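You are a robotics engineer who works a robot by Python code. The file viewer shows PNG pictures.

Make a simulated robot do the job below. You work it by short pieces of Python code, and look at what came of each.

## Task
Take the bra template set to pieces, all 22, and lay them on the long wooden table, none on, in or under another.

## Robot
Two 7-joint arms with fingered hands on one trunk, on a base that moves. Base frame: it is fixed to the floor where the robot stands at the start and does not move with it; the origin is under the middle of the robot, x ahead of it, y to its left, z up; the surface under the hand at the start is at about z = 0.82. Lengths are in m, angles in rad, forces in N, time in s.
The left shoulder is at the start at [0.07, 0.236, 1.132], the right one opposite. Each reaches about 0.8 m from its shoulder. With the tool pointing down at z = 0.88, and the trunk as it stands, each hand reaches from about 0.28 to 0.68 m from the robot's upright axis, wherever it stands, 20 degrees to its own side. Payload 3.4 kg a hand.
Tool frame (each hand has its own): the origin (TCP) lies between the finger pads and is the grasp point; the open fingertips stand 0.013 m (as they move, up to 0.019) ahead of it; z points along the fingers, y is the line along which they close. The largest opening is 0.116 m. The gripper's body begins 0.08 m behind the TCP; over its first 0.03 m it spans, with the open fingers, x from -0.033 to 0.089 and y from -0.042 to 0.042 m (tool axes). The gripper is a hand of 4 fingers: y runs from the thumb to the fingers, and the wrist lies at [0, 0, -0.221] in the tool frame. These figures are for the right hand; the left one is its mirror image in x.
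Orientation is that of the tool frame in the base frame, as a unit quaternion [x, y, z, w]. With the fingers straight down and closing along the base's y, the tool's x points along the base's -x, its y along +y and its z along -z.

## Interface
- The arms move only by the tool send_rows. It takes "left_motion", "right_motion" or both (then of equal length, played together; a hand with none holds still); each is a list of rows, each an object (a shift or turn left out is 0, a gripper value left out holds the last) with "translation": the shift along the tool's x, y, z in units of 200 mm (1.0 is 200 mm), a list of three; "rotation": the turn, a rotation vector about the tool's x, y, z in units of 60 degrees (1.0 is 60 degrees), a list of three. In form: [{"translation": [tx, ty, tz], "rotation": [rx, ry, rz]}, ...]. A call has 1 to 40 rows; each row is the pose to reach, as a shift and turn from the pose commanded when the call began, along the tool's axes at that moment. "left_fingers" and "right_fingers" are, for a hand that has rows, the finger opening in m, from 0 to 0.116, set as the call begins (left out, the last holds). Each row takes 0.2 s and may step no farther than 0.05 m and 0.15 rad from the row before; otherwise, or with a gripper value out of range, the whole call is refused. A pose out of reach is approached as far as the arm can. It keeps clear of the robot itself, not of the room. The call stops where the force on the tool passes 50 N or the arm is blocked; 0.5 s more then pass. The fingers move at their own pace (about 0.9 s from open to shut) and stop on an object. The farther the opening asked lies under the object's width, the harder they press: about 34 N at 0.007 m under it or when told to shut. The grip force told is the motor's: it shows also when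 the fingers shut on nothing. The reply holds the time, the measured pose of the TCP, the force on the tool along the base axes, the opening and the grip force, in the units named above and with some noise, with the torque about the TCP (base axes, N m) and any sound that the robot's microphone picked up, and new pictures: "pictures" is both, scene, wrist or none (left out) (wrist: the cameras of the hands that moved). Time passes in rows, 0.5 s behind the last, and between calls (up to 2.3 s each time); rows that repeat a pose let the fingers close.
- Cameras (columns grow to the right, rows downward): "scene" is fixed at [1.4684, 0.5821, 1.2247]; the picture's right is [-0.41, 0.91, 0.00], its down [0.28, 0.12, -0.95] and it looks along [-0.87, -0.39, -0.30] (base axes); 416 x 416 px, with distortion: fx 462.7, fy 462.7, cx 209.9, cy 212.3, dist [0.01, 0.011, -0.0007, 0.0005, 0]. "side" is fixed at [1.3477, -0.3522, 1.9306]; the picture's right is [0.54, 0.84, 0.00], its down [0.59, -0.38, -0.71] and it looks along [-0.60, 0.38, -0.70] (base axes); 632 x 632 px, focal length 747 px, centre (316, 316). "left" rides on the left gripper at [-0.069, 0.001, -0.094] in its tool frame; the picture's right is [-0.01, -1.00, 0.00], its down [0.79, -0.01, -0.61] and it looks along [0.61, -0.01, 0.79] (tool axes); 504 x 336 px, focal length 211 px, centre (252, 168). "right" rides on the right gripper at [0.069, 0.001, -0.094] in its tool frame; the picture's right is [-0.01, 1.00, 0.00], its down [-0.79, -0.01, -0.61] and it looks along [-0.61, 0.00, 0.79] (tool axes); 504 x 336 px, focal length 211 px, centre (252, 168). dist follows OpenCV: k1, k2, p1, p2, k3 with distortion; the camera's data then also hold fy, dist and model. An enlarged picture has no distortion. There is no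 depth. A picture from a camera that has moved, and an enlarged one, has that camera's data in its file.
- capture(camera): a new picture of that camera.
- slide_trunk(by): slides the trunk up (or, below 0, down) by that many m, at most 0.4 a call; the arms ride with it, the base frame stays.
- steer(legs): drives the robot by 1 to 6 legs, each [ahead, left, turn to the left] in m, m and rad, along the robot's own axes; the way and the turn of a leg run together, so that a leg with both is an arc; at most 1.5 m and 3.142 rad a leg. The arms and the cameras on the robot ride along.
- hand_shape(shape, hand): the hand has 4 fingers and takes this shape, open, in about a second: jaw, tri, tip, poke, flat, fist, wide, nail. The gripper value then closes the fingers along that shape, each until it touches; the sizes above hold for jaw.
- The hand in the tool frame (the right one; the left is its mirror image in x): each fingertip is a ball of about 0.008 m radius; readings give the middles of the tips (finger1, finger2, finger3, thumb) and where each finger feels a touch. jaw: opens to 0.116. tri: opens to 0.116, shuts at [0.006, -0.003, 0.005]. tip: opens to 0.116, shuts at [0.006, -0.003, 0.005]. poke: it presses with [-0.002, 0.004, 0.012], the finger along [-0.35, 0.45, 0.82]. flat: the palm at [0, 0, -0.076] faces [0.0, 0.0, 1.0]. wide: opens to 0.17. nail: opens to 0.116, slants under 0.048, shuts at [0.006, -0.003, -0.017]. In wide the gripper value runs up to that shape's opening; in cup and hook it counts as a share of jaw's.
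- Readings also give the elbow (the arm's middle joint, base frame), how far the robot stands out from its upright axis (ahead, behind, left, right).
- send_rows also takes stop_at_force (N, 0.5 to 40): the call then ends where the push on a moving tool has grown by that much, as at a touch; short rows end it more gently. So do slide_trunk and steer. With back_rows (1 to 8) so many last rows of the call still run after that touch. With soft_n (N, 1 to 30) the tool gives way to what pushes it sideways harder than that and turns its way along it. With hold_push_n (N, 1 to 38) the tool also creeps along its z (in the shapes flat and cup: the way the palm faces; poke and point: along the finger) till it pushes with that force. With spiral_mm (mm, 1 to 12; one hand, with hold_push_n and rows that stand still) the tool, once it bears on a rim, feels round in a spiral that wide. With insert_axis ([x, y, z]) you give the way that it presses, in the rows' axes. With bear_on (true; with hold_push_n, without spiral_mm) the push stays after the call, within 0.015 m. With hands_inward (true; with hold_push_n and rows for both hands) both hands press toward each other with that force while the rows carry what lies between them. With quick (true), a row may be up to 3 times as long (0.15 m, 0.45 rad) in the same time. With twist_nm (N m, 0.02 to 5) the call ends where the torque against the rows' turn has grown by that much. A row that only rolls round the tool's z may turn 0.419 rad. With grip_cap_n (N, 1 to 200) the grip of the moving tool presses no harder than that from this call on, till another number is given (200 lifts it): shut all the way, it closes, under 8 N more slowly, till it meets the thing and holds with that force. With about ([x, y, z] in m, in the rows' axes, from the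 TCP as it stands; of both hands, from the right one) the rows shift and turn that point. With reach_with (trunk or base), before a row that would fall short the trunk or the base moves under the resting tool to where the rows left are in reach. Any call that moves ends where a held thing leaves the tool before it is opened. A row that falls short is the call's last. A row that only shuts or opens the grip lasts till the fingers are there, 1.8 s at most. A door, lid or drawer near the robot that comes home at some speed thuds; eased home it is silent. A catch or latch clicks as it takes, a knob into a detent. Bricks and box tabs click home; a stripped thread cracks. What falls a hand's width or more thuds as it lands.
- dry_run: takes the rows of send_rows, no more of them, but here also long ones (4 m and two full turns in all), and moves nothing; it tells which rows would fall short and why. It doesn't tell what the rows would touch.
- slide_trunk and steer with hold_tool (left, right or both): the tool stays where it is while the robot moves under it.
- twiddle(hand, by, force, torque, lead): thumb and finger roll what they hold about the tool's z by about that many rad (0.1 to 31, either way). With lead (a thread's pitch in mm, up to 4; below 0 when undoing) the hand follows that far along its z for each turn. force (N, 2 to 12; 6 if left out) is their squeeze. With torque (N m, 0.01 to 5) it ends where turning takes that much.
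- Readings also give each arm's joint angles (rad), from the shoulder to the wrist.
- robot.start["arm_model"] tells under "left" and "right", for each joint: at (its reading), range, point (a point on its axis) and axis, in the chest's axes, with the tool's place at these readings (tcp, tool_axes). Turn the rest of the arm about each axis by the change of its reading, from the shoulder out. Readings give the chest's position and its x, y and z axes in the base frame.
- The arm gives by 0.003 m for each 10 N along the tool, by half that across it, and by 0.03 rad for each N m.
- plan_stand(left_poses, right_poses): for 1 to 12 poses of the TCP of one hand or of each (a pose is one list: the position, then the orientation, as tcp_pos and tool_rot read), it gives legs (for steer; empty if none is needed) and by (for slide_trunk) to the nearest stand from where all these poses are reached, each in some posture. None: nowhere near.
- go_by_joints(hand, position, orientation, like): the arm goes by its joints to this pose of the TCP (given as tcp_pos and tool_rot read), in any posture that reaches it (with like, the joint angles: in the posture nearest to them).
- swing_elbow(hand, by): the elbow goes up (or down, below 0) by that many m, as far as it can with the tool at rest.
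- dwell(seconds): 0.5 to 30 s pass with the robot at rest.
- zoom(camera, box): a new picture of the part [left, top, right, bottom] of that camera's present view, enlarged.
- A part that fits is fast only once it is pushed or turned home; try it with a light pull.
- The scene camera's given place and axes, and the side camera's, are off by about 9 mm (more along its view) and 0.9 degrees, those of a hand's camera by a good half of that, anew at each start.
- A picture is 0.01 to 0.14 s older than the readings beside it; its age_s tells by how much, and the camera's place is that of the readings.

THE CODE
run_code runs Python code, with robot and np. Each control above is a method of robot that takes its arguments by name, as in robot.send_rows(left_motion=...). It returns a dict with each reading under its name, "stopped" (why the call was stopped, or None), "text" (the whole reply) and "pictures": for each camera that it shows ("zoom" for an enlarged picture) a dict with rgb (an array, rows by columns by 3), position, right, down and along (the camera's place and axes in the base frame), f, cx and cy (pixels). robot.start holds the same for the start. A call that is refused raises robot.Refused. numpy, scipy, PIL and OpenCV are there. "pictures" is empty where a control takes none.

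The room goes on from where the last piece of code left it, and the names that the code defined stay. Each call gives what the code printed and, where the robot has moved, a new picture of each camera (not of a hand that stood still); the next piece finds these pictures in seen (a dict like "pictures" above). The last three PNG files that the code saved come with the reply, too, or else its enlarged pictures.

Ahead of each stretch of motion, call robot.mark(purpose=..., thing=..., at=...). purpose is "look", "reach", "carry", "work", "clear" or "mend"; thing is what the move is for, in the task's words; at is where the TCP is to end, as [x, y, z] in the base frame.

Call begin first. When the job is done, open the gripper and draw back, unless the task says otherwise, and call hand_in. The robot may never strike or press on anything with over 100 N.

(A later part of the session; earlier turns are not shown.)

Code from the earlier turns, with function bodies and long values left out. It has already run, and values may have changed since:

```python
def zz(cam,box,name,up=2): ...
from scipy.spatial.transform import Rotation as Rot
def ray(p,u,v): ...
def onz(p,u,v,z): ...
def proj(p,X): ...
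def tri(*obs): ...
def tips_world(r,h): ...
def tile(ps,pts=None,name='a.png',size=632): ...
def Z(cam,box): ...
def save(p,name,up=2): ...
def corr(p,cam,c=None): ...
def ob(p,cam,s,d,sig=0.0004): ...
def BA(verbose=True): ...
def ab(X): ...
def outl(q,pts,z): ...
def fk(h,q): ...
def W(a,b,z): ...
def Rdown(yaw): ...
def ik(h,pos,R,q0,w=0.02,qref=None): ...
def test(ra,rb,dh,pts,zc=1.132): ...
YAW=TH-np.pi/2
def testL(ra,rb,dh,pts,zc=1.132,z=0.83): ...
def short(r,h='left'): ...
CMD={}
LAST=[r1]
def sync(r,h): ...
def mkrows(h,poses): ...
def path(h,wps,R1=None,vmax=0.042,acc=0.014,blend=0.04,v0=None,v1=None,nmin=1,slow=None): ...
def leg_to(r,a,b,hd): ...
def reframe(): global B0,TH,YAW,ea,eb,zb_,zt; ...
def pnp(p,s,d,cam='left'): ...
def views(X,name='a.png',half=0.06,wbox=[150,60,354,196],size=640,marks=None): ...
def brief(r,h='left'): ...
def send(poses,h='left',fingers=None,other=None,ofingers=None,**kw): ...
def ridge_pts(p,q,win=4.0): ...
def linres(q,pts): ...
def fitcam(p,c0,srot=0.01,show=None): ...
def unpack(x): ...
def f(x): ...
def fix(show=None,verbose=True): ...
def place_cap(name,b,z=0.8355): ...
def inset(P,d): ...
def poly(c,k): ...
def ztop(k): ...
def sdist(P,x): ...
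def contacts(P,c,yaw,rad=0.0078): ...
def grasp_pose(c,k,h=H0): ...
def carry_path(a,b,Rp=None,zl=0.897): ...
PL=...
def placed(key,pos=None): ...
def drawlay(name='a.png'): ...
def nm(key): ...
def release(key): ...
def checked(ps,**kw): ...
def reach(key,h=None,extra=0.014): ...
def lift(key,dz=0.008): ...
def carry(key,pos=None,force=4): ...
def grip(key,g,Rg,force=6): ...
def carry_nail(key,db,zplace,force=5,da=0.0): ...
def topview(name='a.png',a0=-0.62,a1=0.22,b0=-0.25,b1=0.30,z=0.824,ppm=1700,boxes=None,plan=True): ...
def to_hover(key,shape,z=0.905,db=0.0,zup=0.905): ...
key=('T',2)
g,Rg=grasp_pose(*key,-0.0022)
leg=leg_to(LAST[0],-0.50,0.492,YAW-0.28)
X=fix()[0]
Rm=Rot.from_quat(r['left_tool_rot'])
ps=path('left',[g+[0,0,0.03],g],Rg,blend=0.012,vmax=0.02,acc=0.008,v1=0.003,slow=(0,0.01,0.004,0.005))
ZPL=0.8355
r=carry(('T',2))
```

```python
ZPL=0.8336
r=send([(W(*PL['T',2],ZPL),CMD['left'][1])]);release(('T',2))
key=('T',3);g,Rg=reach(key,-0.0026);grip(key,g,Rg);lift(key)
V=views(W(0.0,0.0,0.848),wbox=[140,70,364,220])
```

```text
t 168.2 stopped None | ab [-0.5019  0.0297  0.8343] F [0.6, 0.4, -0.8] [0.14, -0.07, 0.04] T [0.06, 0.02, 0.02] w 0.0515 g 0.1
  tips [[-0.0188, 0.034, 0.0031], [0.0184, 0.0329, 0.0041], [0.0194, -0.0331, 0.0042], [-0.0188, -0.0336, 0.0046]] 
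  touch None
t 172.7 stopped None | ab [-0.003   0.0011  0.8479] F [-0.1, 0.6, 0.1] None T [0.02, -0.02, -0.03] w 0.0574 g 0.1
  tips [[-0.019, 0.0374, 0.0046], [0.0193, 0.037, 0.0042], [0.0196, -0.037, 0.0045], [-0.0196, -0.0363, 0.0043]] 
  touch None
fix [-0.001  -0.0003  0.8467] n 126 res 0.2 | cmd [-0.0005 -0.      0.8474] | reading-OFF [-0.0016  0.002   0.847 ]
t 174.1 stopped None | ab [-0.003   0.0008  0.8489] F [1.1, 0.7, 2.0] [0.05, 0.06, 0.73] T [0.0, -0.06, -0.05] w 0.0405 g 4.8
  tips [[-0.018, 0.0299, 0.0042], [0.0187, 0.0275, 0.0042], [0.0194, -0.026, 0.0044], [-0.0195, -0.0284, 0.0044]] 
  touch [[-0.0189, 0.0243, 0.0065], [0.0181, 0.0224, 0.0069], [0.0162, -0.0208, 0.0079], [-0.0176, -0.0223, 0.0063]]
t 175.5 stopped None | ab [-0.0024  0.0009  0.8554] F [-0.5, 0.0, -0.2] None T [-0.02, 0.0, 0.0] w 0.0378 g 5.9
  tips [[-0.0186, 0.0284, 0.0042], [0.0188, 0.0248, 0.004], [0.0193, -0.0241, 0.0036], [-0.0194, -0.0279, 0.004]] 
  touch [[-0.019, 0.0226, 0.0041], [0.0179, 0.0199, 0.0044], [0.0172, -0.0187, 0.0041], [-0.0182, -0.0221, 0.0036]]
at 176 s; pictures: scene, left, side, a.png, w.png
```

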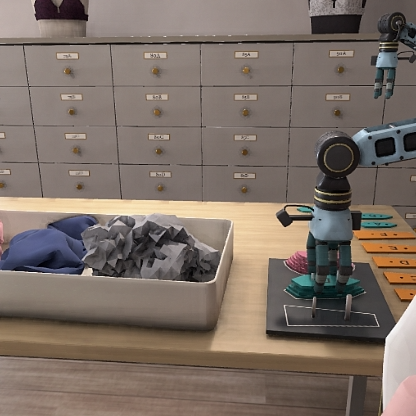

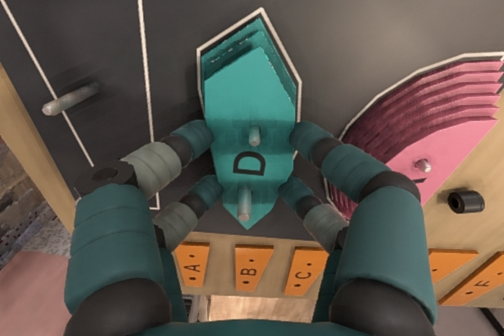

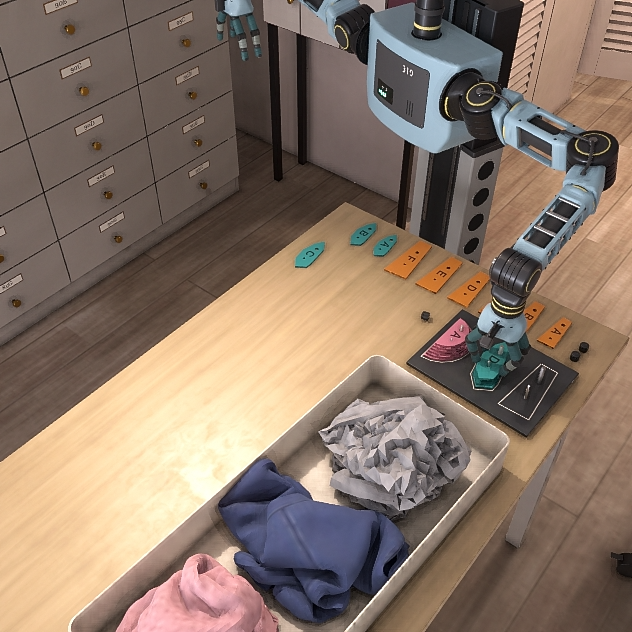

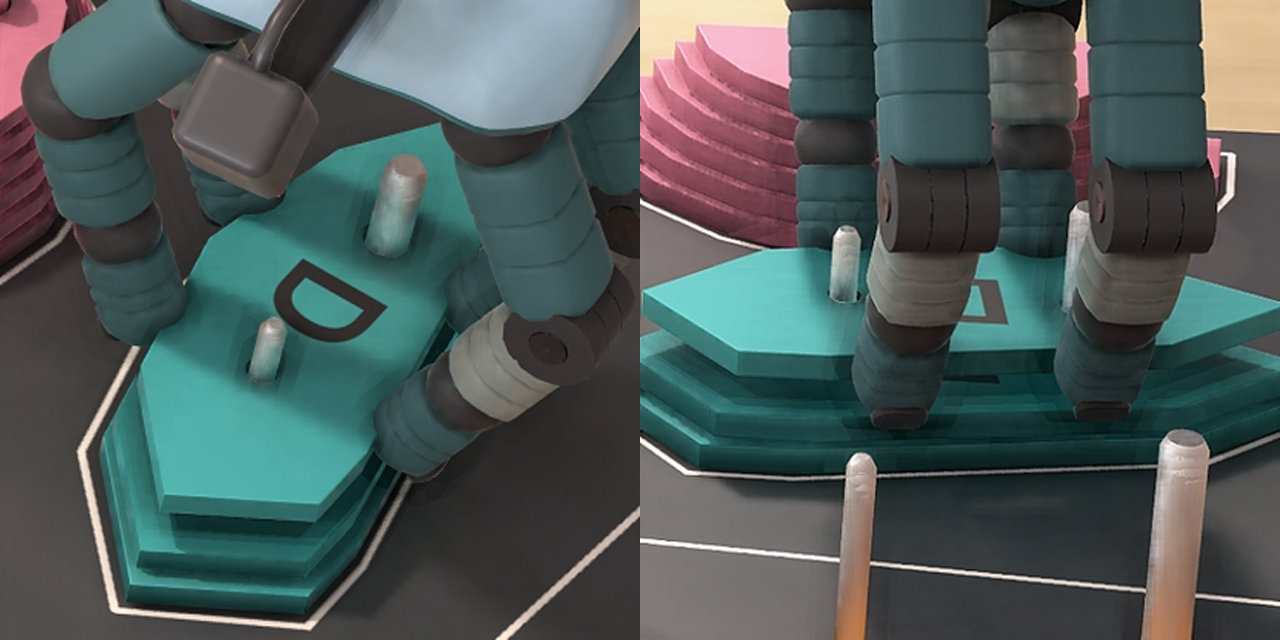

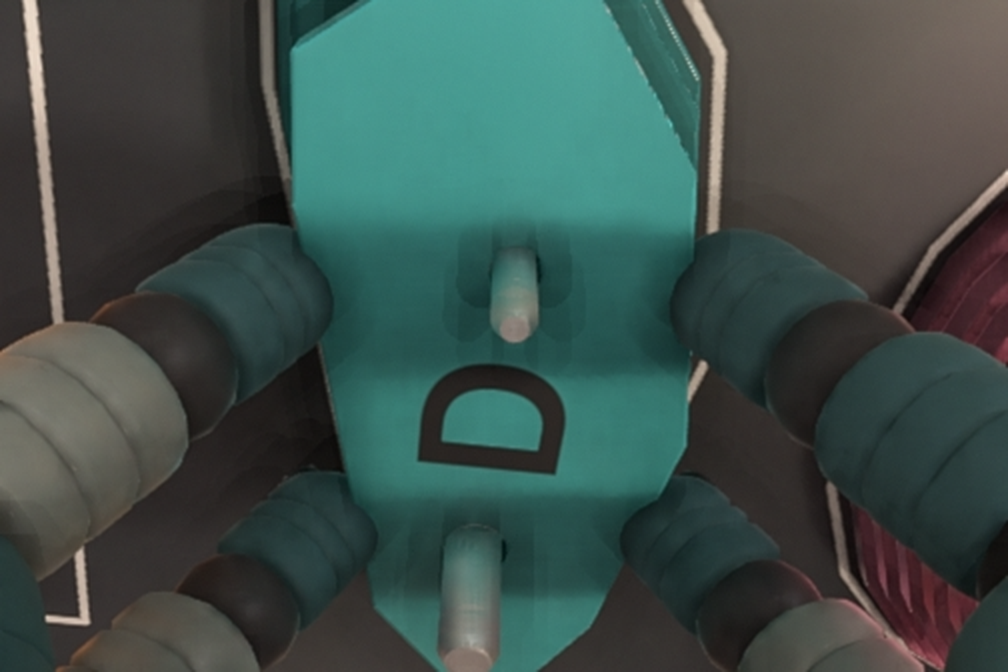

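```python
def grip(key,g,Rg,force=6,rows=1):
    X,q,p,n,e=fix();err=X-g;E=ab(X)-ab(g)
    assert n>50 and e<0.3 and np.linalg.norm(err)<0.005,'fix'
    if E[2]>0.0013 or E[2]<-0.0016 or abs(E[0])>0.0016 or abs(E[1])>0.003:
        CMD['left']=(X,Rg);r=send([(g,Rg)]);print('trim',E)
    else: CMD['left']=(g+0.5*err*([1,1,0] if rows>1 else 1),Rg)
    robot.mark(purpose='carry',thing=nm(key),at=W(*PL[key],ZPL).tolist())
    r=send([CMD['left']]*rows,fingers=0.0,grip_cap_n=force);brief(r);return r
carry(('T',3));release(('T',3))
key=('T',4);g,Rg=reach(key,-0.0018,extra=0.013);grip(key,g,Rg,rows=5);lift(key)
V=views(W(0.0,0.0,0.845),wbox=[140,70,364,220])
```

```text
t 180.4 stopped None | ab [-0.426   0.0275  0.835 ] F [-0.7, 0.7, -0.5] None T [-0.01, -0.03, 0.03] w 0.0387 g 4.4
  tips [[-0.0186, 0.0284, 0.0042], [0.0188, 0.0248, 0.004], [0.019, -0.0255, 0.0043], [-0.0194, -0.0279, 0.004]] 
  touch [[-0.0195, 0.0217, 0.0039], [0.0181, 0.0202, 0.0037], [0.0179, -0.0187, 0.0036], [-0.0187, -0.0222, 0.0041]]
t 181.4 stopped None | ab [-0.426   0.0275  0.835 ] F [0.2, 0.6, 0.0] [-0.01, 0.04, -0.15] T [0.01, -0.01, 0.0] w 0.0543 g 0.1
  tips [[-0.0192, 0.0353, 0.0039], [0.0193, 0.0346, 0.0047], [0.0185, -0.0353, 0.004], [-0.0194, -0.035, 0.0044]] 
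  touch None
t 185.8 stopped None | ab [-0.0029 -0.0001  0.846 ] F [-0.7, -0.4, -0.5] None T [0.02, 0.01, 0.03] w 0.0593 g 0.1
  tips [[-0.0196, 0.038, 0.0041], [0.0196, 0.0379, 0.0037], [0.0193, -0.0383, 0.0036], [-0.0183, -0.0376, 0.0046]] 
  touch None
fix [-0.0018 -0.      0.8449] n 135 res 0.19 | cmd [-0.0007  0.      0.8433] | reading-OFF [-0.0015  0.0008  0.8451]
trim [-0.0011 -0.      0.0016]
t 188.5 stopped None | ab [-0.0033  0.0007  0.8457] F [1.0, 1.0, 3.7] [0.37, 0.02, 2.29] T [-0.03, 0.01, 0.02] w 0.0437 g 5.9
  tips [[-0.0188, 0.0307, 0.0037], [0.0187, 0.027, 0.0035], [0.0193, -0.0272, 0.0042], [-0.0186, -0.0302, 0.0042]] 
  touch [[-0.0191, 0.0242, 0.0057], [0.0183, 0.022, 0.0071], [0.0166, -0.0218, 0.0062], [-0.0179, -0.0242, 0.0047]]
t 189.7 stopped None | ab [-0.003   0.0023  0.8518] F [0.4, 0.1, -0.1] None T [-0.03, 0.0, 0.01] w 0.0433 g 6.3
  tips [[-0.0193, 0.0288, 0.0043], [0.0188, 0.0259, 0.0041], [0.0193, -0.0272, 0.0042], [-0.0186, -0.0302, 0.0042]] 
  touch [[-0.0189, 0.0239, 0.0048], [0.0171, 0.0205, 0.004], [0.017, -0.022, 0.0039], [-0.0184, -0.0241, 0.0028]]
at 190 s; pictures: scene, left, side, a.png, w.png
```

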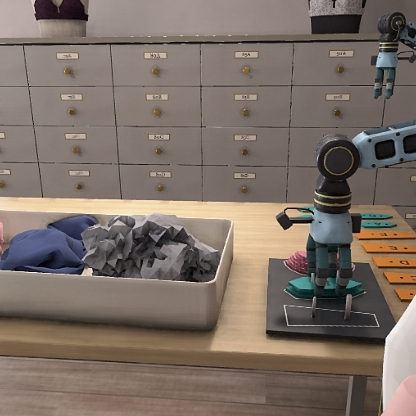

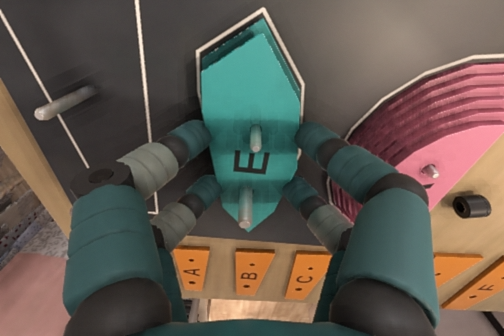

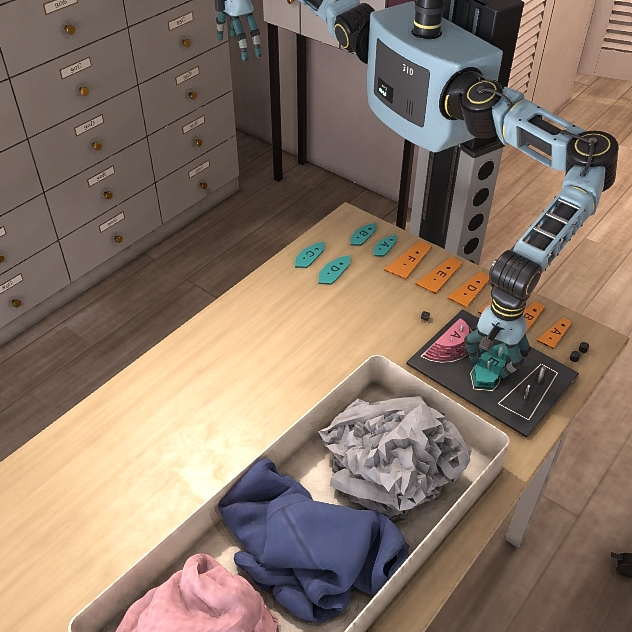

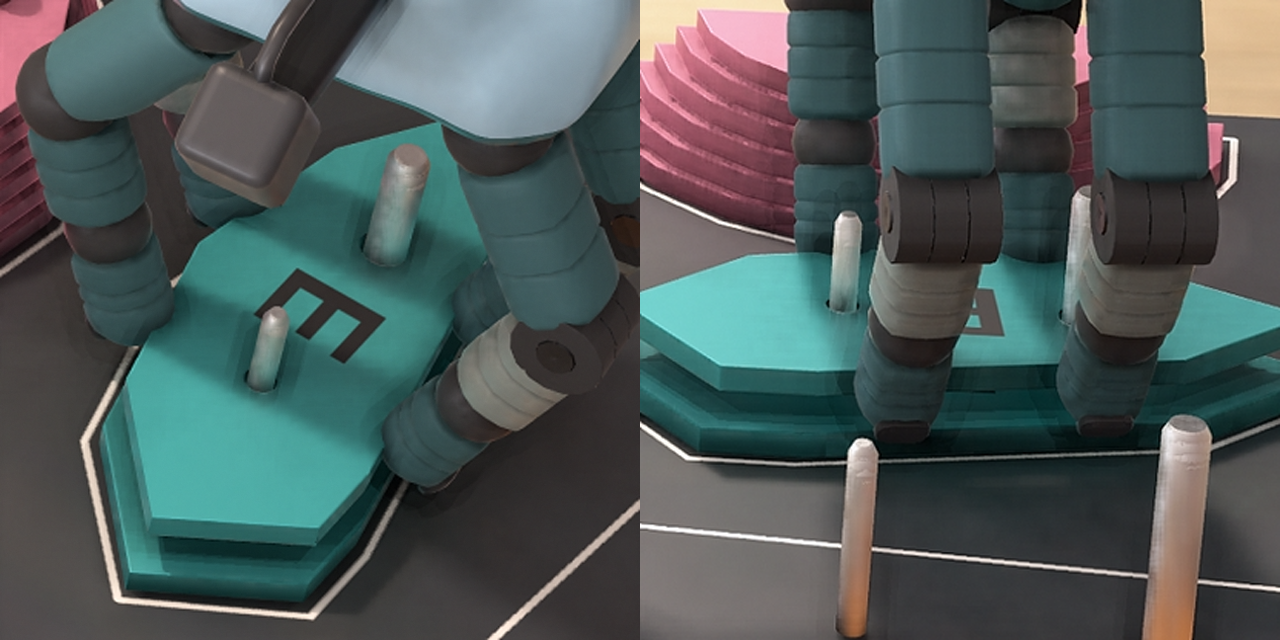

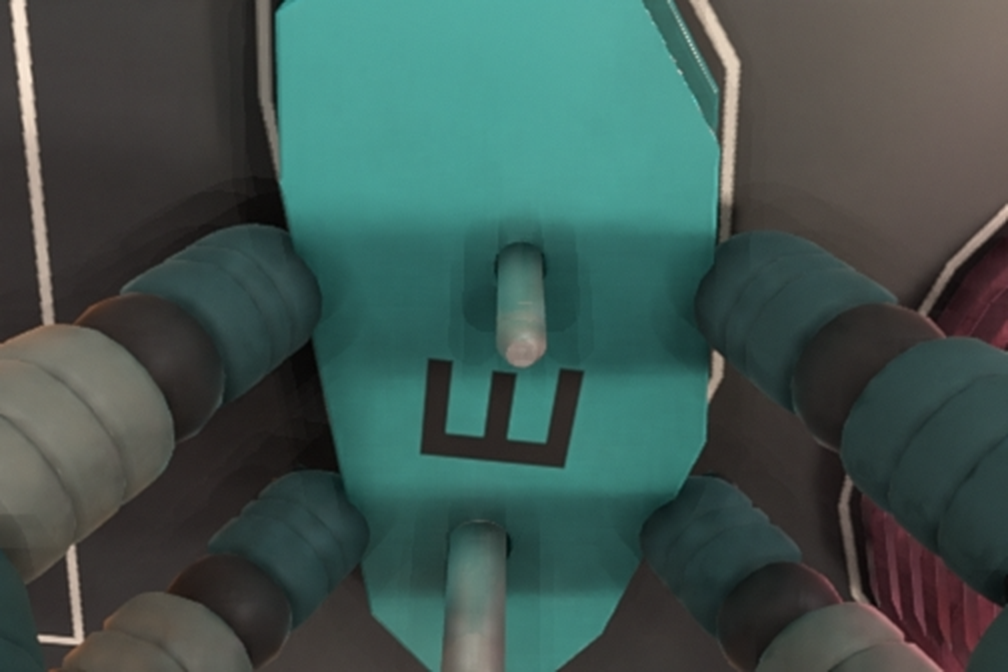

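```python
carry(('T',4));release(('T',4))
key=('P',0);g,Rg=reach(key,-0.0024,extra=0.015);grip(key,g,Rg);lift(key)
V=views(W(-0.088,0.0,0.86),wbox=[140,70,364,220])
```

```text
t 194.5 stopped None | ab [-0.3469  0.0194  0.8342] F [0.4, -0.6, -0.3] None T [-0.04, 0.0, 0.0] w 0.0425 g 4.1
  tips [[-0.0184, 0.0305, 0.0037], [0.0187, 0.0268, 0.0047], [0.0193, -0.0272, 0.0042], [-0.0188, -0.0292, 0.0049]] 
  touch [[-0.0191, 0.0227, 0.0045], [0.0188, 0.0215, 0.0045], [0.0165, -0.0224, 0.0042], [-0.0184, -0.0235, 0.0051]]
t 195.5 stopped None | ab [-0.3469  0.0193  0.8342] F [0.5, 0.3, 0.2] [0.14, 0.18, -0.2] T [0.0, 0.02, 0.04] w 0.058 g 0.1
  tips [[-0.0181, 0.037, 0.0045], [0.0194, 0.0369, 0.005], [0.0193, -0.0368, 0.0047], [-0.0187, -0.0374, 0.0049]] 
  touch None
t 198.4 stopped None | ab [-0.0888 -0.0005  0.8613] F [-0.4, 0.8, -0.3] None T [0.03, 0.02, -0.02] w 0.0518 g 0.2
  tips [[-0.0191, 0.0338, 0.0043], [0.0186, 0.0345, 0.0048], [0.019, -0.0336, 0.0059], [-0.0191, -0.0339, 0.004]] 
  touch None
fix [-0.0872  0.0002  0.8603] n 159 res 0.1 | cmd [-0.0895  0.      0.8622] | reading-OFF [-0.0874  0.0004  0.8604]
trim [ 0.0023  0.0002 -0.0019]
t 200.7 stopped None | ab [-0.093  -0.0004  0.8643] F [1.0, 0.5, 2.3] [0.58, 0.15, 0.73] T [0.01, 0.0, 0.0] w 0.0328 g 6.1
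  tips [[-0.0192, 0.0246, 0.004], [0.0194, 0.0247, 0.0044], [0.0191, -0.0227, 0.0042], [-0.0199, -0.0233, 0.0033]] 
  touch [[-0.0176, 0.0214, 0.0047], [0.0163, 0.0209, 0.0048], [0.0192, -0.0182, 0.0055], [-0.0189, -0.0181, 0.0041]]
t 202.0 stopped None | ab [-0.091   0.0001  0.871 ] F [0.7, -0.2, 0.1] None T [0.01, -0.02, 0.03] w 0.0327 g 6.5
  tips [[-0.0189, 0.0244, 0.004], [0.0194, 0.0247, 0.0044], [0.0191, -0.0227, 0.0042], [-0.0185, -0.0216, 0.004]] 
  touch [[-0.0169, 0.0206, 0.0034], [0.017, 0.0204, 0.0038], [0.0188, -0.0179, 0.0043], [-0.0185, -0.0182, 0.0043]]
at 202 s; pictures: scene, left, side, a.png, w.png
```

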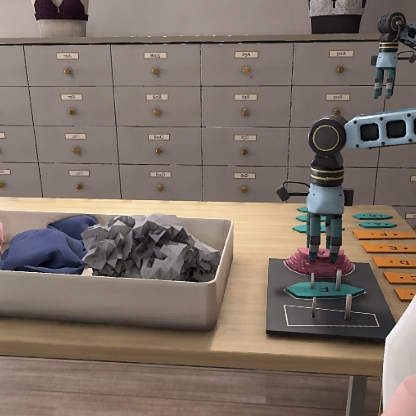

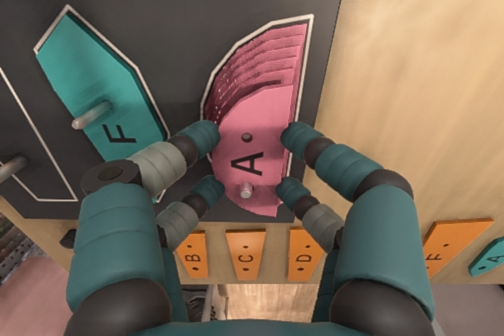

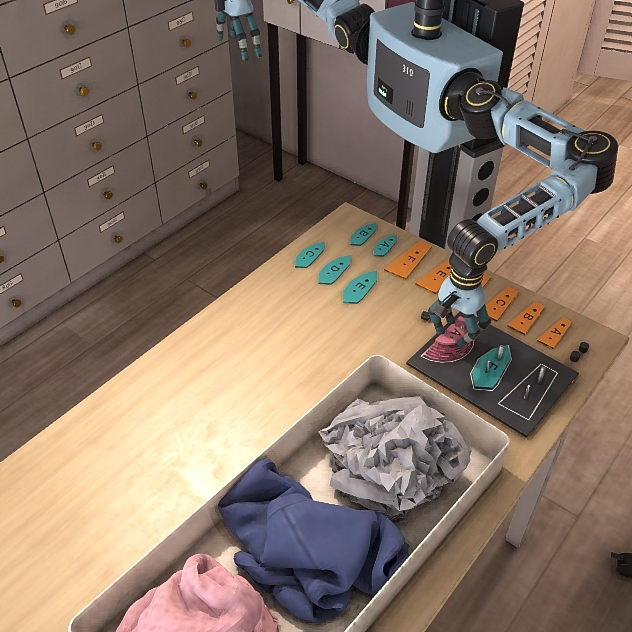

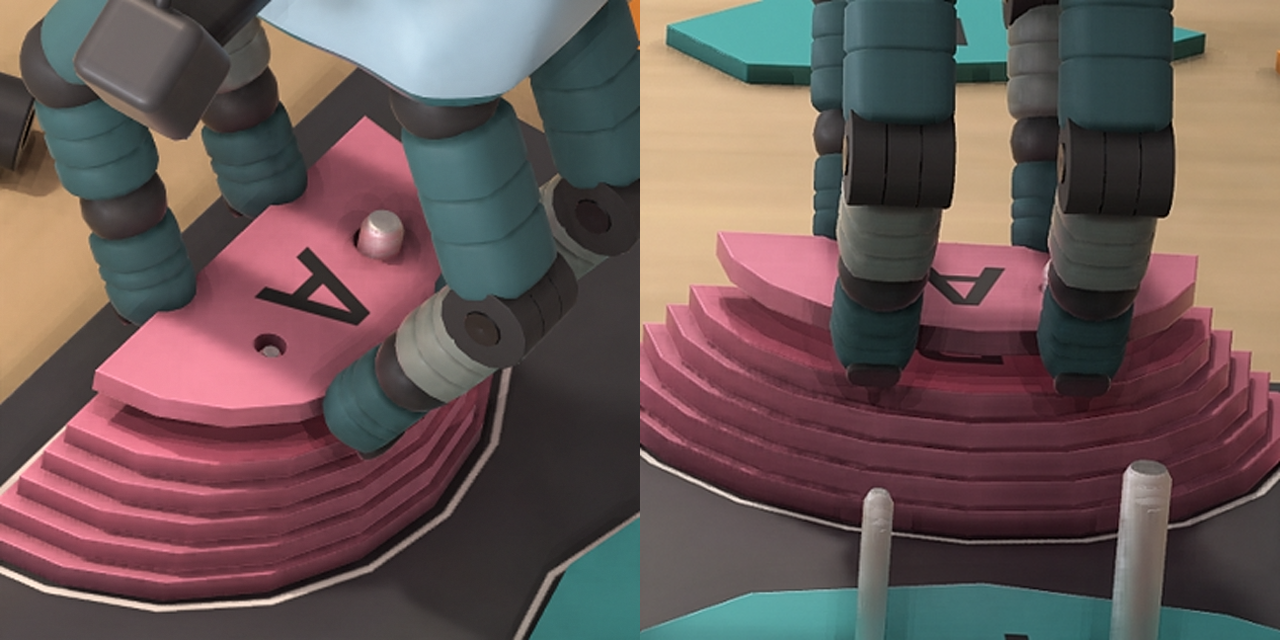

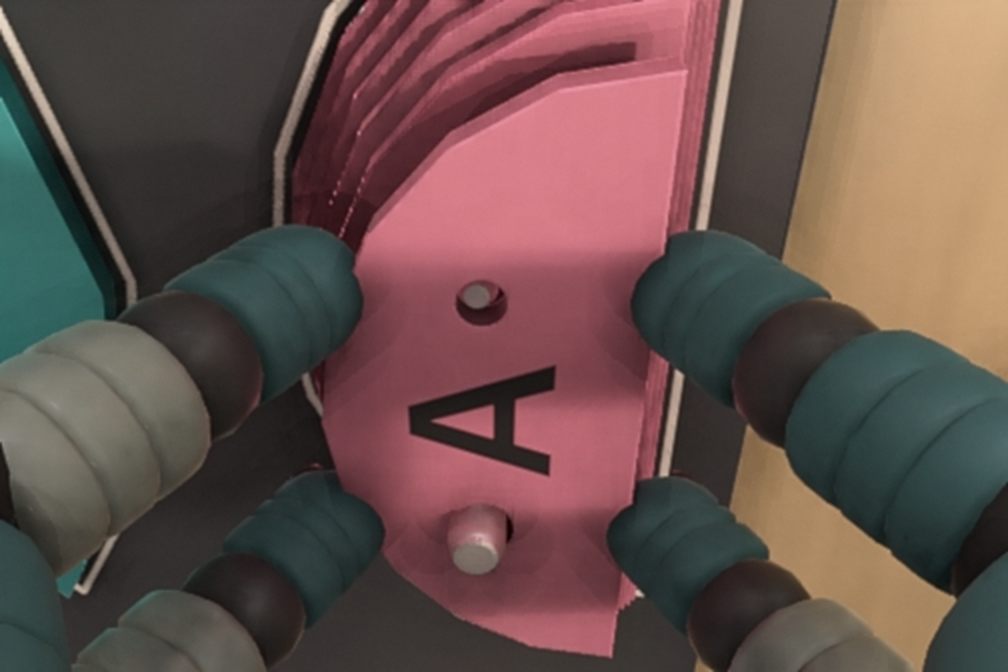

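```python
def grip(key,g,Rg,force=6,rows=1):
    X,q,p,n,e=fix();err=X-g;E=ab(X)-ab(g)
    assert n>50 and e<0.3 and np.linalg.norm(err)<0.005,'fix'
    if E[2]>0.0014 or E[2]<-0.0022 or abs(E[0])>0.0025 or abs(E[1])>0.003:
        CMD['left']=(g+0.7*err,Rg);r=send([(g,Rg)]);print('trim',E)
    else: CMD['left']=(g+0.4*err*([1,1,0] if rows>1 else 1),Rg)
    robot.mark(purpose='carry',thing=nm(key),at=W(*PL[key],ZPL).tolist())
    r=send([CMD['left']]*rows,fingers=0.0,grip_cap_n=force);brief(r);return r
PL['P',0]=(-0.5185,0.160)
r=carry(('P',0));print(r['left_joint angles']);release(('P',0))
key=('P',1);g,Rg=reach(key,-0.0024,extra=0.015);grip(key,g,Rg);lift(key)
V=views(W(-0.088,0.0,0.855),wbox=[140,70,364,220])
```

```text
t 206.2 stopped None | ab [-0.5222  0.162   0.8352] F [-1.5, -0.7, 0.1] None T [0.03, 0.01, -0.03] w 0.0315 g 3.8
  tips [[-0.0189, 0.0244, 0.004], [0.0194, 0.0247, 0.0044], [0.0191, -0.0227, 0.0042], [-0.019, -0.0228, 0.0052]] 
  touch [[-0.0157, 0.02, 0.0045], [0.0163, 0.0192, 0.0039], [0.0189, -0.018, 0.0041], [-0.0186, -0.0186, 0.005]]
[1.18, 0.642, -1.473, 2.231, -1.906, 1.651, 0.265]
t 207.3 stopped None | ab [-0.5221  0.162   0.8352] F [-0.9, 0.1, 0.0] [0.32, -0.04, -0.3] T [0.03, 0.05, -0.02] w 0.0474 g 0.1
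  tips [[-0.0192, 0.0318, 0.0047], [0.0188, 0.0319, 0.004], [0.0192, -0.0307, 0.0045], [-0.0194, -0.033, 0.0044]] 
  touch None
t 211.1 stopped None | ab [-0.0908  0.0011  0.8584] F [-1.6, -0.5, 0.4] None T [-0.01, 0.01, -0.02] w 0.0558 g 0.0
  tips [[-0.0193, 0.0361, 0.0057], [0.019, 0.0363, 0.0054], [0.0195, -0.0355, 0.0038], [-0.0192, -0.0359, 0.0046]] 
  touch None
fix [-0.0893 -0.0003  0.8576] n 150 res 0.11 | cmd [-0.0892  0.      0.8573] | reading-OFF [-0.0894  0.002   0.8575]
t 212.4 stopped None | ab [-0.0916  0.0003  0.8594] F [0.4, -0.4, 1.9] [0.49, -0.08, 0.93] T [-0.02, -0.02, 0.02] w 0.0396 g 4.9
  tips [[-0.0193, 0.0266, 0.0039], [0.0193, 0.0274, 0.004], [0.0187, -0.0256, 0.0045], [-0.0188, -0.0256, 0.0035]] 
  touch [[-0.0164, 0.023, 0.0071], [0.0172, 0.0218, 0.0062], [0.0194, -0.0212, 0.006], [-0.0183, -0.0209, 0.0053]]
t 213.7 stopped None | ab [-0.0911 -0.0001  0.8665] F [0.8, 0.9, 0.3] None T [0.01, 0.01, -0.01] w 0.0381 g 6.3
  tips [[-0.0188, 0.0264, 0.0044], [0.0183, 0.0254, 0.0043], [0.0187, -0.0256, 0.0045], [-0.0188, -0.0256, 0.0035]] 
  touch [[-0.0153, 0.0231, 0.0046], [0.0163, 0.0204, 0.0038], [0.0196, -0.0211, 0.0038], [-0.0195, -0.0213, 0.0035]]
at 214 s; pictures: scene, left, side, a.png, w.png
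```

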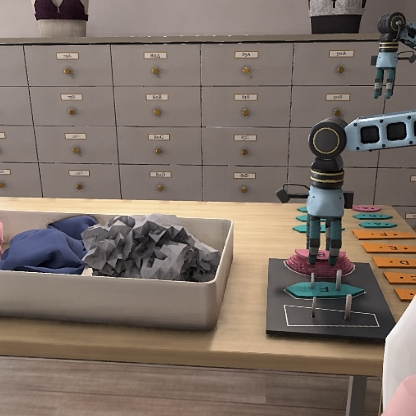

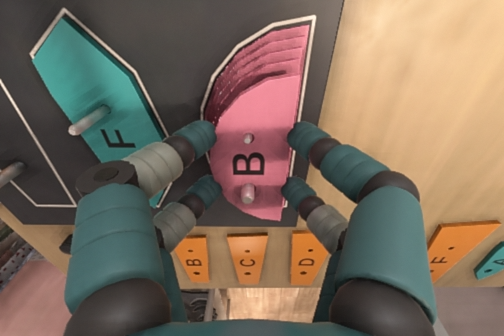

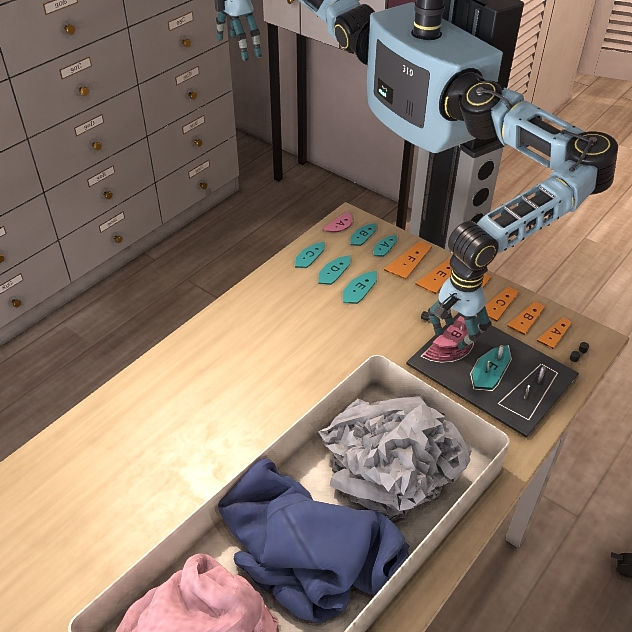

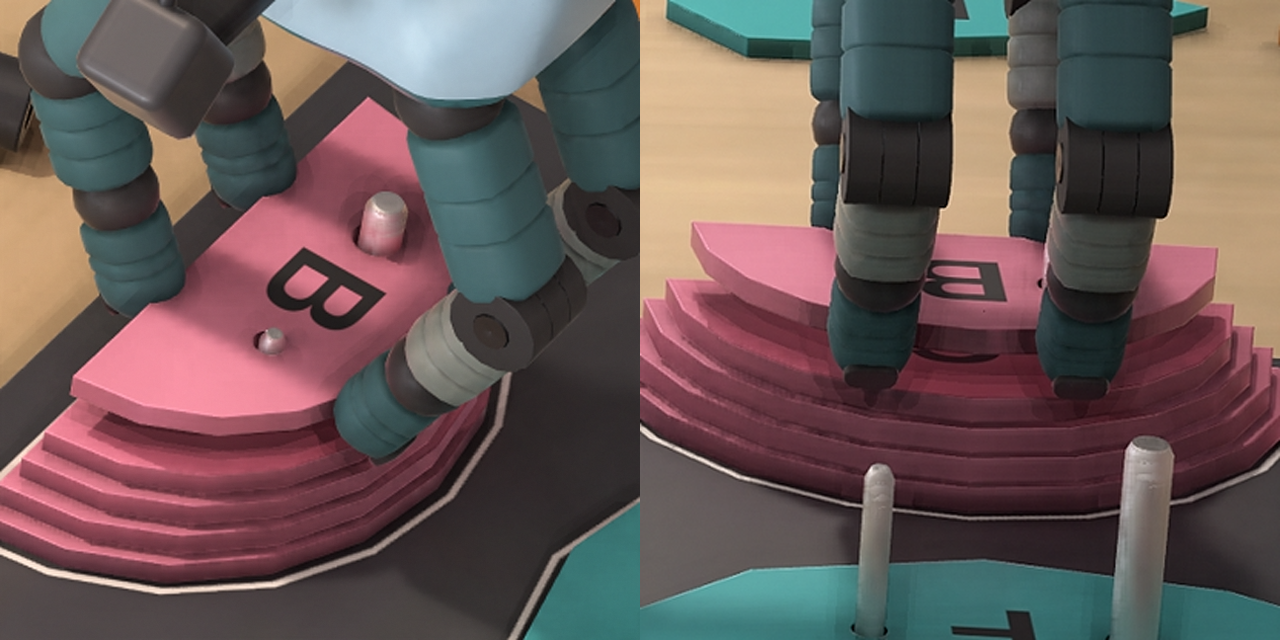

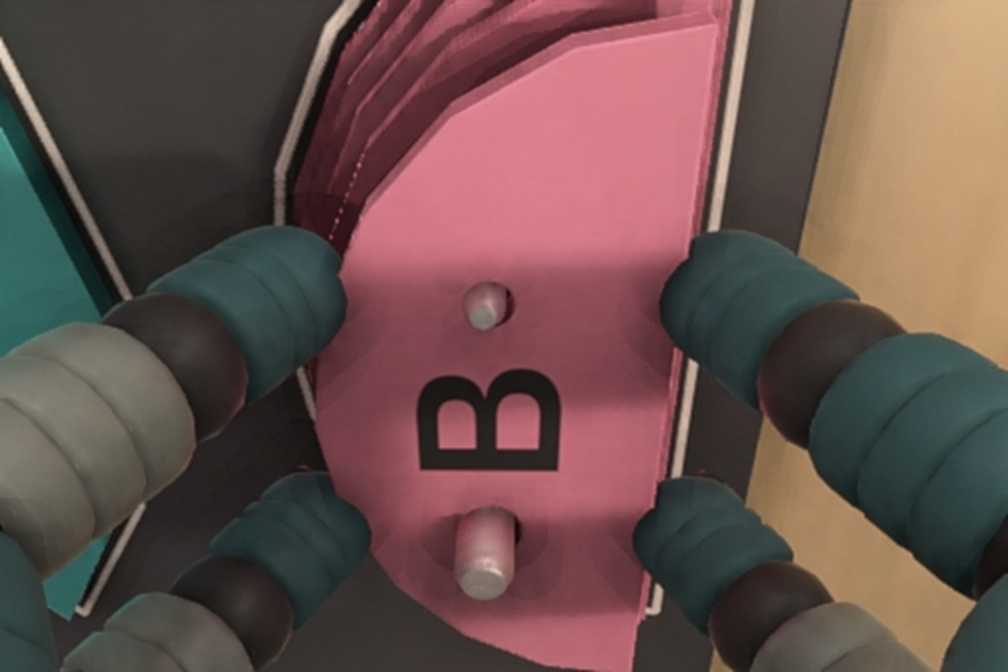

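```python
ZPL=0.8332
r=carry(('P',1));print(r['left_joint angles']);release(('P',1))
key=('P',2);g,Rg=reach(key,-0.0024,extra=0.015);grip(key,g,Rg);lift(key)
V=views(W(-0.088,0.0,0.85),wbox=[140,70,364,220])
```

```text
t 217.8 stopped None | ab [-0.5081 -0.1075  0.8348] F [-1.0, -0.2, -0.8] None T [-0.01, -0.02, -0.01] w 0.0376 g 3.4
  tips [[-0.0194, 0.0271, 0.0031], [0.0192, 0.0265, 0.0043], [0.0187, -0.0256, 0.0045], [-0.0185, -0.0261, 0.0044]] 
  touch [[-0.0163, 0.0223, 0.004], [0.0156, 0.0223, 0.0042], [0.0189, -0.0209, 0.004], [-0.0183, -0.0208, 0.0043]]
[1.295, 0.456, -1.335, 1.164, -1.845, 1.573, -0.616]
t 218.8 stopped None | ab [-0.508  -0.1076  0.8349] F [-0.3, 0.1, -1.2] [-0.05, 0.04, 0.0] T [0.01, -0.01, -0.01] w 0.0523 g 0.0
  tips [[-0.0188, 0.0341, 0.0047], [0.0194, 0.0345, 0.0035], [0.0189, -0.0342, 0.004], [-0.0189, -0.0342, 0.0051]] 
  touch None
t 222.5 stopped None | ab [-0.0909  0.0012  0.8539] F [0.3, -0.6, -0.2] None T [0.01, 0.0, 0.05] w 0.06 g 0.0
  tips [[-0.0191, 0.0381, 0.0042], [0.0192, 0.0389, 0.0046], [0.0192, -0.0379, 0.0046], [-0.0191, -0.0384, 0.0044]] 
  touch None
fix [-0.0891  0.0004  0.8528] n 144 res 0.12 | cmd [-0.089  -0.      0.8525] | reading-OFF [-0.0895  0.0021  0.853 ]
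t 224.0 stopped None | ab [-0.091   0.0018  0.8555] F [2.0, 0.1, 2.9] [-0.01, -0.07, 0.85] T [0.02, -0.01, 0.0] w 0.0419 g 5.7
  tips [[-0.0195, 0.0281, 0.005], [0.0185, 0.0284, 0.0042], [0.0185, -0.0289, 0.0051], [-0.019, -0.0282, 0.0045]] 
  touch [[-0.0177, 0.0243, 0.0065], [0.0165, 0.0239, 0.0067], [0.019, -0.0251, 0.0074], [-0.0191, -0.0228, 0.0058]]
t 225.2 stopped None | ab [-0.0918  0.001   0.8627] F [1.1, 1.3, 0.0] None T [0.01, 0.0, 0.05] w 0.0409 g 5.6
  tips [[-0.0186, 0.0293, 0.0035], [0.019, 0.0275, 0.0038], [0.0185, -0.0281, 0.0035], [-0.019, -0.0282, 0.0045]] 
  touch [[-0.0163, 0.0244, 0.0042], [0.0158, 0.0239, 0.0036], [0.0189, -0.0222, 0.0046], [-0.0196, -0.022, 0.0046]]
at 225 s; pictures: scene, left, side, a.png, w.png
```

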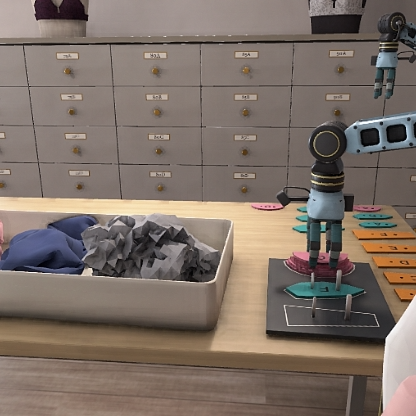

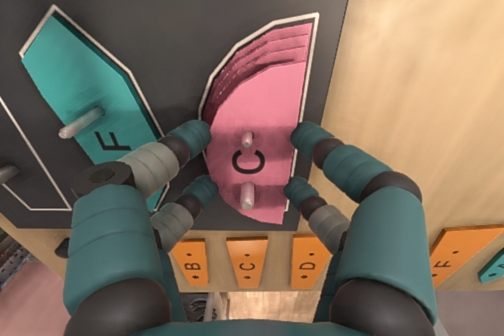

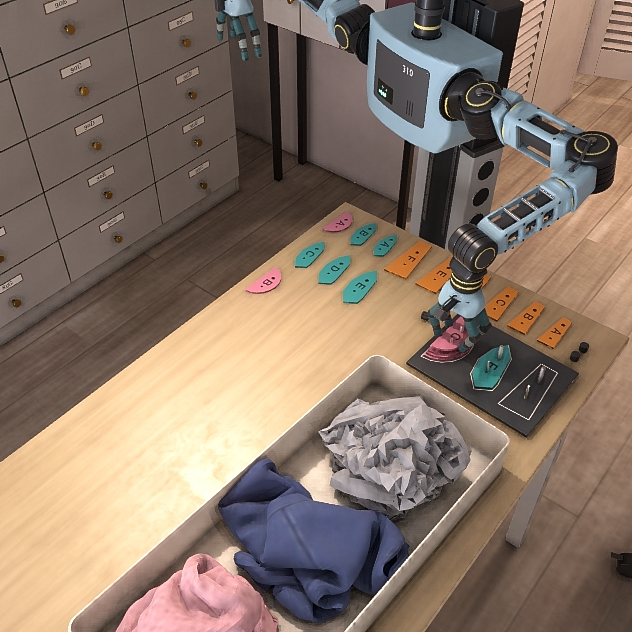

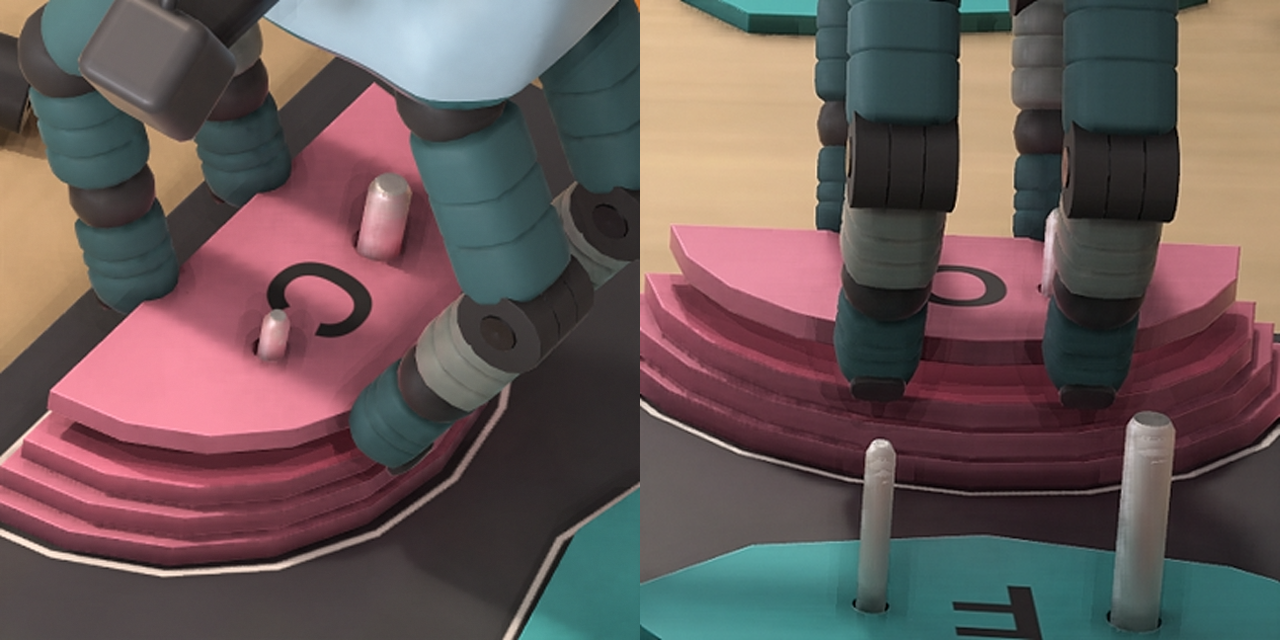

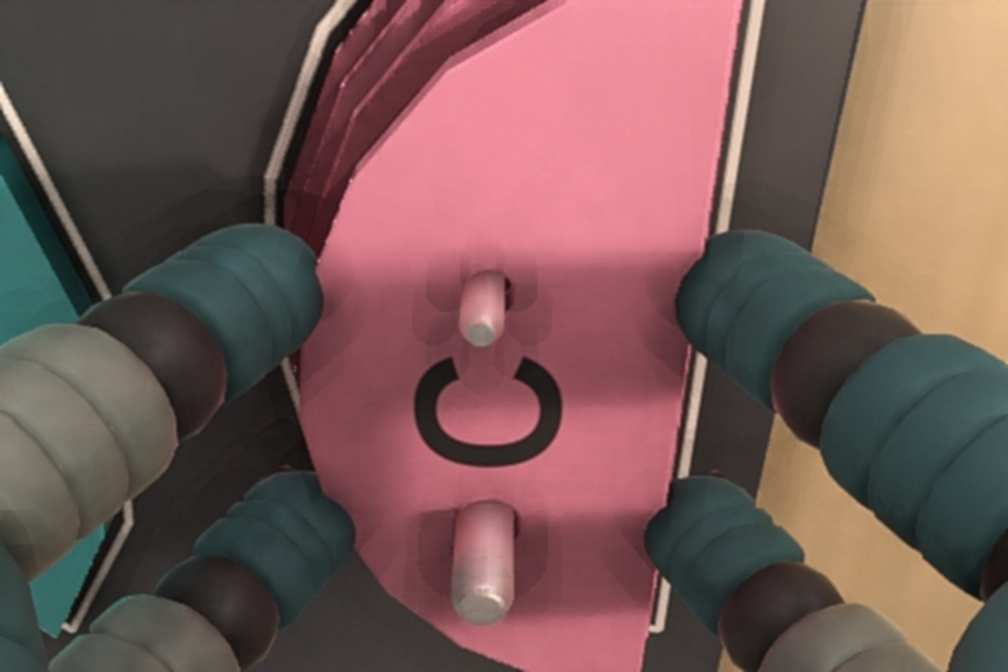

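```python
ZPL=0.8328
r=carry(('P',2));release(('P',2))
key=('P',3);g,Rg=reach(key,-0.0028,extra=0.015);grip(key,g,Rg);lift(key)
V=views(W(-0.088,0.0,0.845),wbox=[140,70,364,220])
```

```text
t 229.1 stopped None | ab [-0.4355 -0.1123  0.8355] F [0.8, 0.7, -0.6] None T [0.01, -0.02, 0.01] w 0.0422 g 3.6
  tips [[-0.0186, 0.0293, 0.0035], [0.0196, 0.0287, 0.0038], [0.0185, -0.0281, 0.0035], [-0.0189, -0.0289, 0.005]] 
  touch [[-0.0179, 0.024, 0.004], [0.0159, 0.0228, 0.0045], [0.0187, -0.0225, 0.0037], [-0.019, -0.0228, 0.0042]]
t 230.1 stopped None | ab [-0.4354 -0.1121  0.8351] F [-0.4, 0.6, 0.3] [0.06, 0.23, 0.02] T [0.01, 0.0, -0.01] w 0.0559 g 0.1
  tips [[-0.0185, 0.0362, 0.005], [0.0188, 0.0358, 0.0036], [0.0185, -0.036, 0.0036], [-0.0187, -0.0358, 0.0052]] 
  touch None
t 233.5 stopped None | ab [-0.091   0.0005  0.8488] F [0.4, -0.1, 1.3] None T [0.0, -0.02, -0.04] w 0.0636 g 0.1
  tips [[-0.0193, 0.0391, 0.0048], [0.0185, 0.0403, 0.0039], [0.019, -0.0406, 0.0048], [-0.0188, -0.0406, 0.0048]] 
  touch None
fix [-0.0896 -0.0001  0.8478] n 138 res 0.1 | cmd [-0.0889  0.      0.8472] | reading-OFF [-0.0896  0.0014  0.8479]
t 235.1 stopped None | ab [-0.0911  0.0006  0.8503] F [1.8, 0.7, 2.9] [0.47, 0.31, 1.06] T [0.0, -0.03, 0.0] w 0.046 g 5.0
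  tips [[-0.0186, 0.0316, 0.004], [0.0188, 0.0312, 0.0046], [0.0196, -0.0301, 0.004], [-0.0192, -0.0294, 0.0041]] 
  touch [[-0.0177, 0.026, 0.0059], [0.0176, 0.0261, 0.0067], [0.0187, -0.0259, 0.0074], [-0.0188, -0.0249, 0.0067]]
t 236.3 stopped None | ab [-0.0913  0.0011  0.8555] F [0.5, 0.3, -1.1] None T [0.01, 0.02, 0.0] w 0.0448 g 6.3
  tips [[-0.0186, 0.0316, 0.004], [0.0194, 0.0297, 0.0055], [0.0196, -0.0301, 0.004], [-0.0192, -0.0294, 0.0041]] 
  touch [[-0.0178, 0.0257, 0.0039], [0.0173, 0.0246, 0.0053], [0.0191, -0.0247, 0.0037], [-0.0192, -0.0233, 0.0041]]
at 236 s; pictures: scene, left, side, a.png, w.png
```

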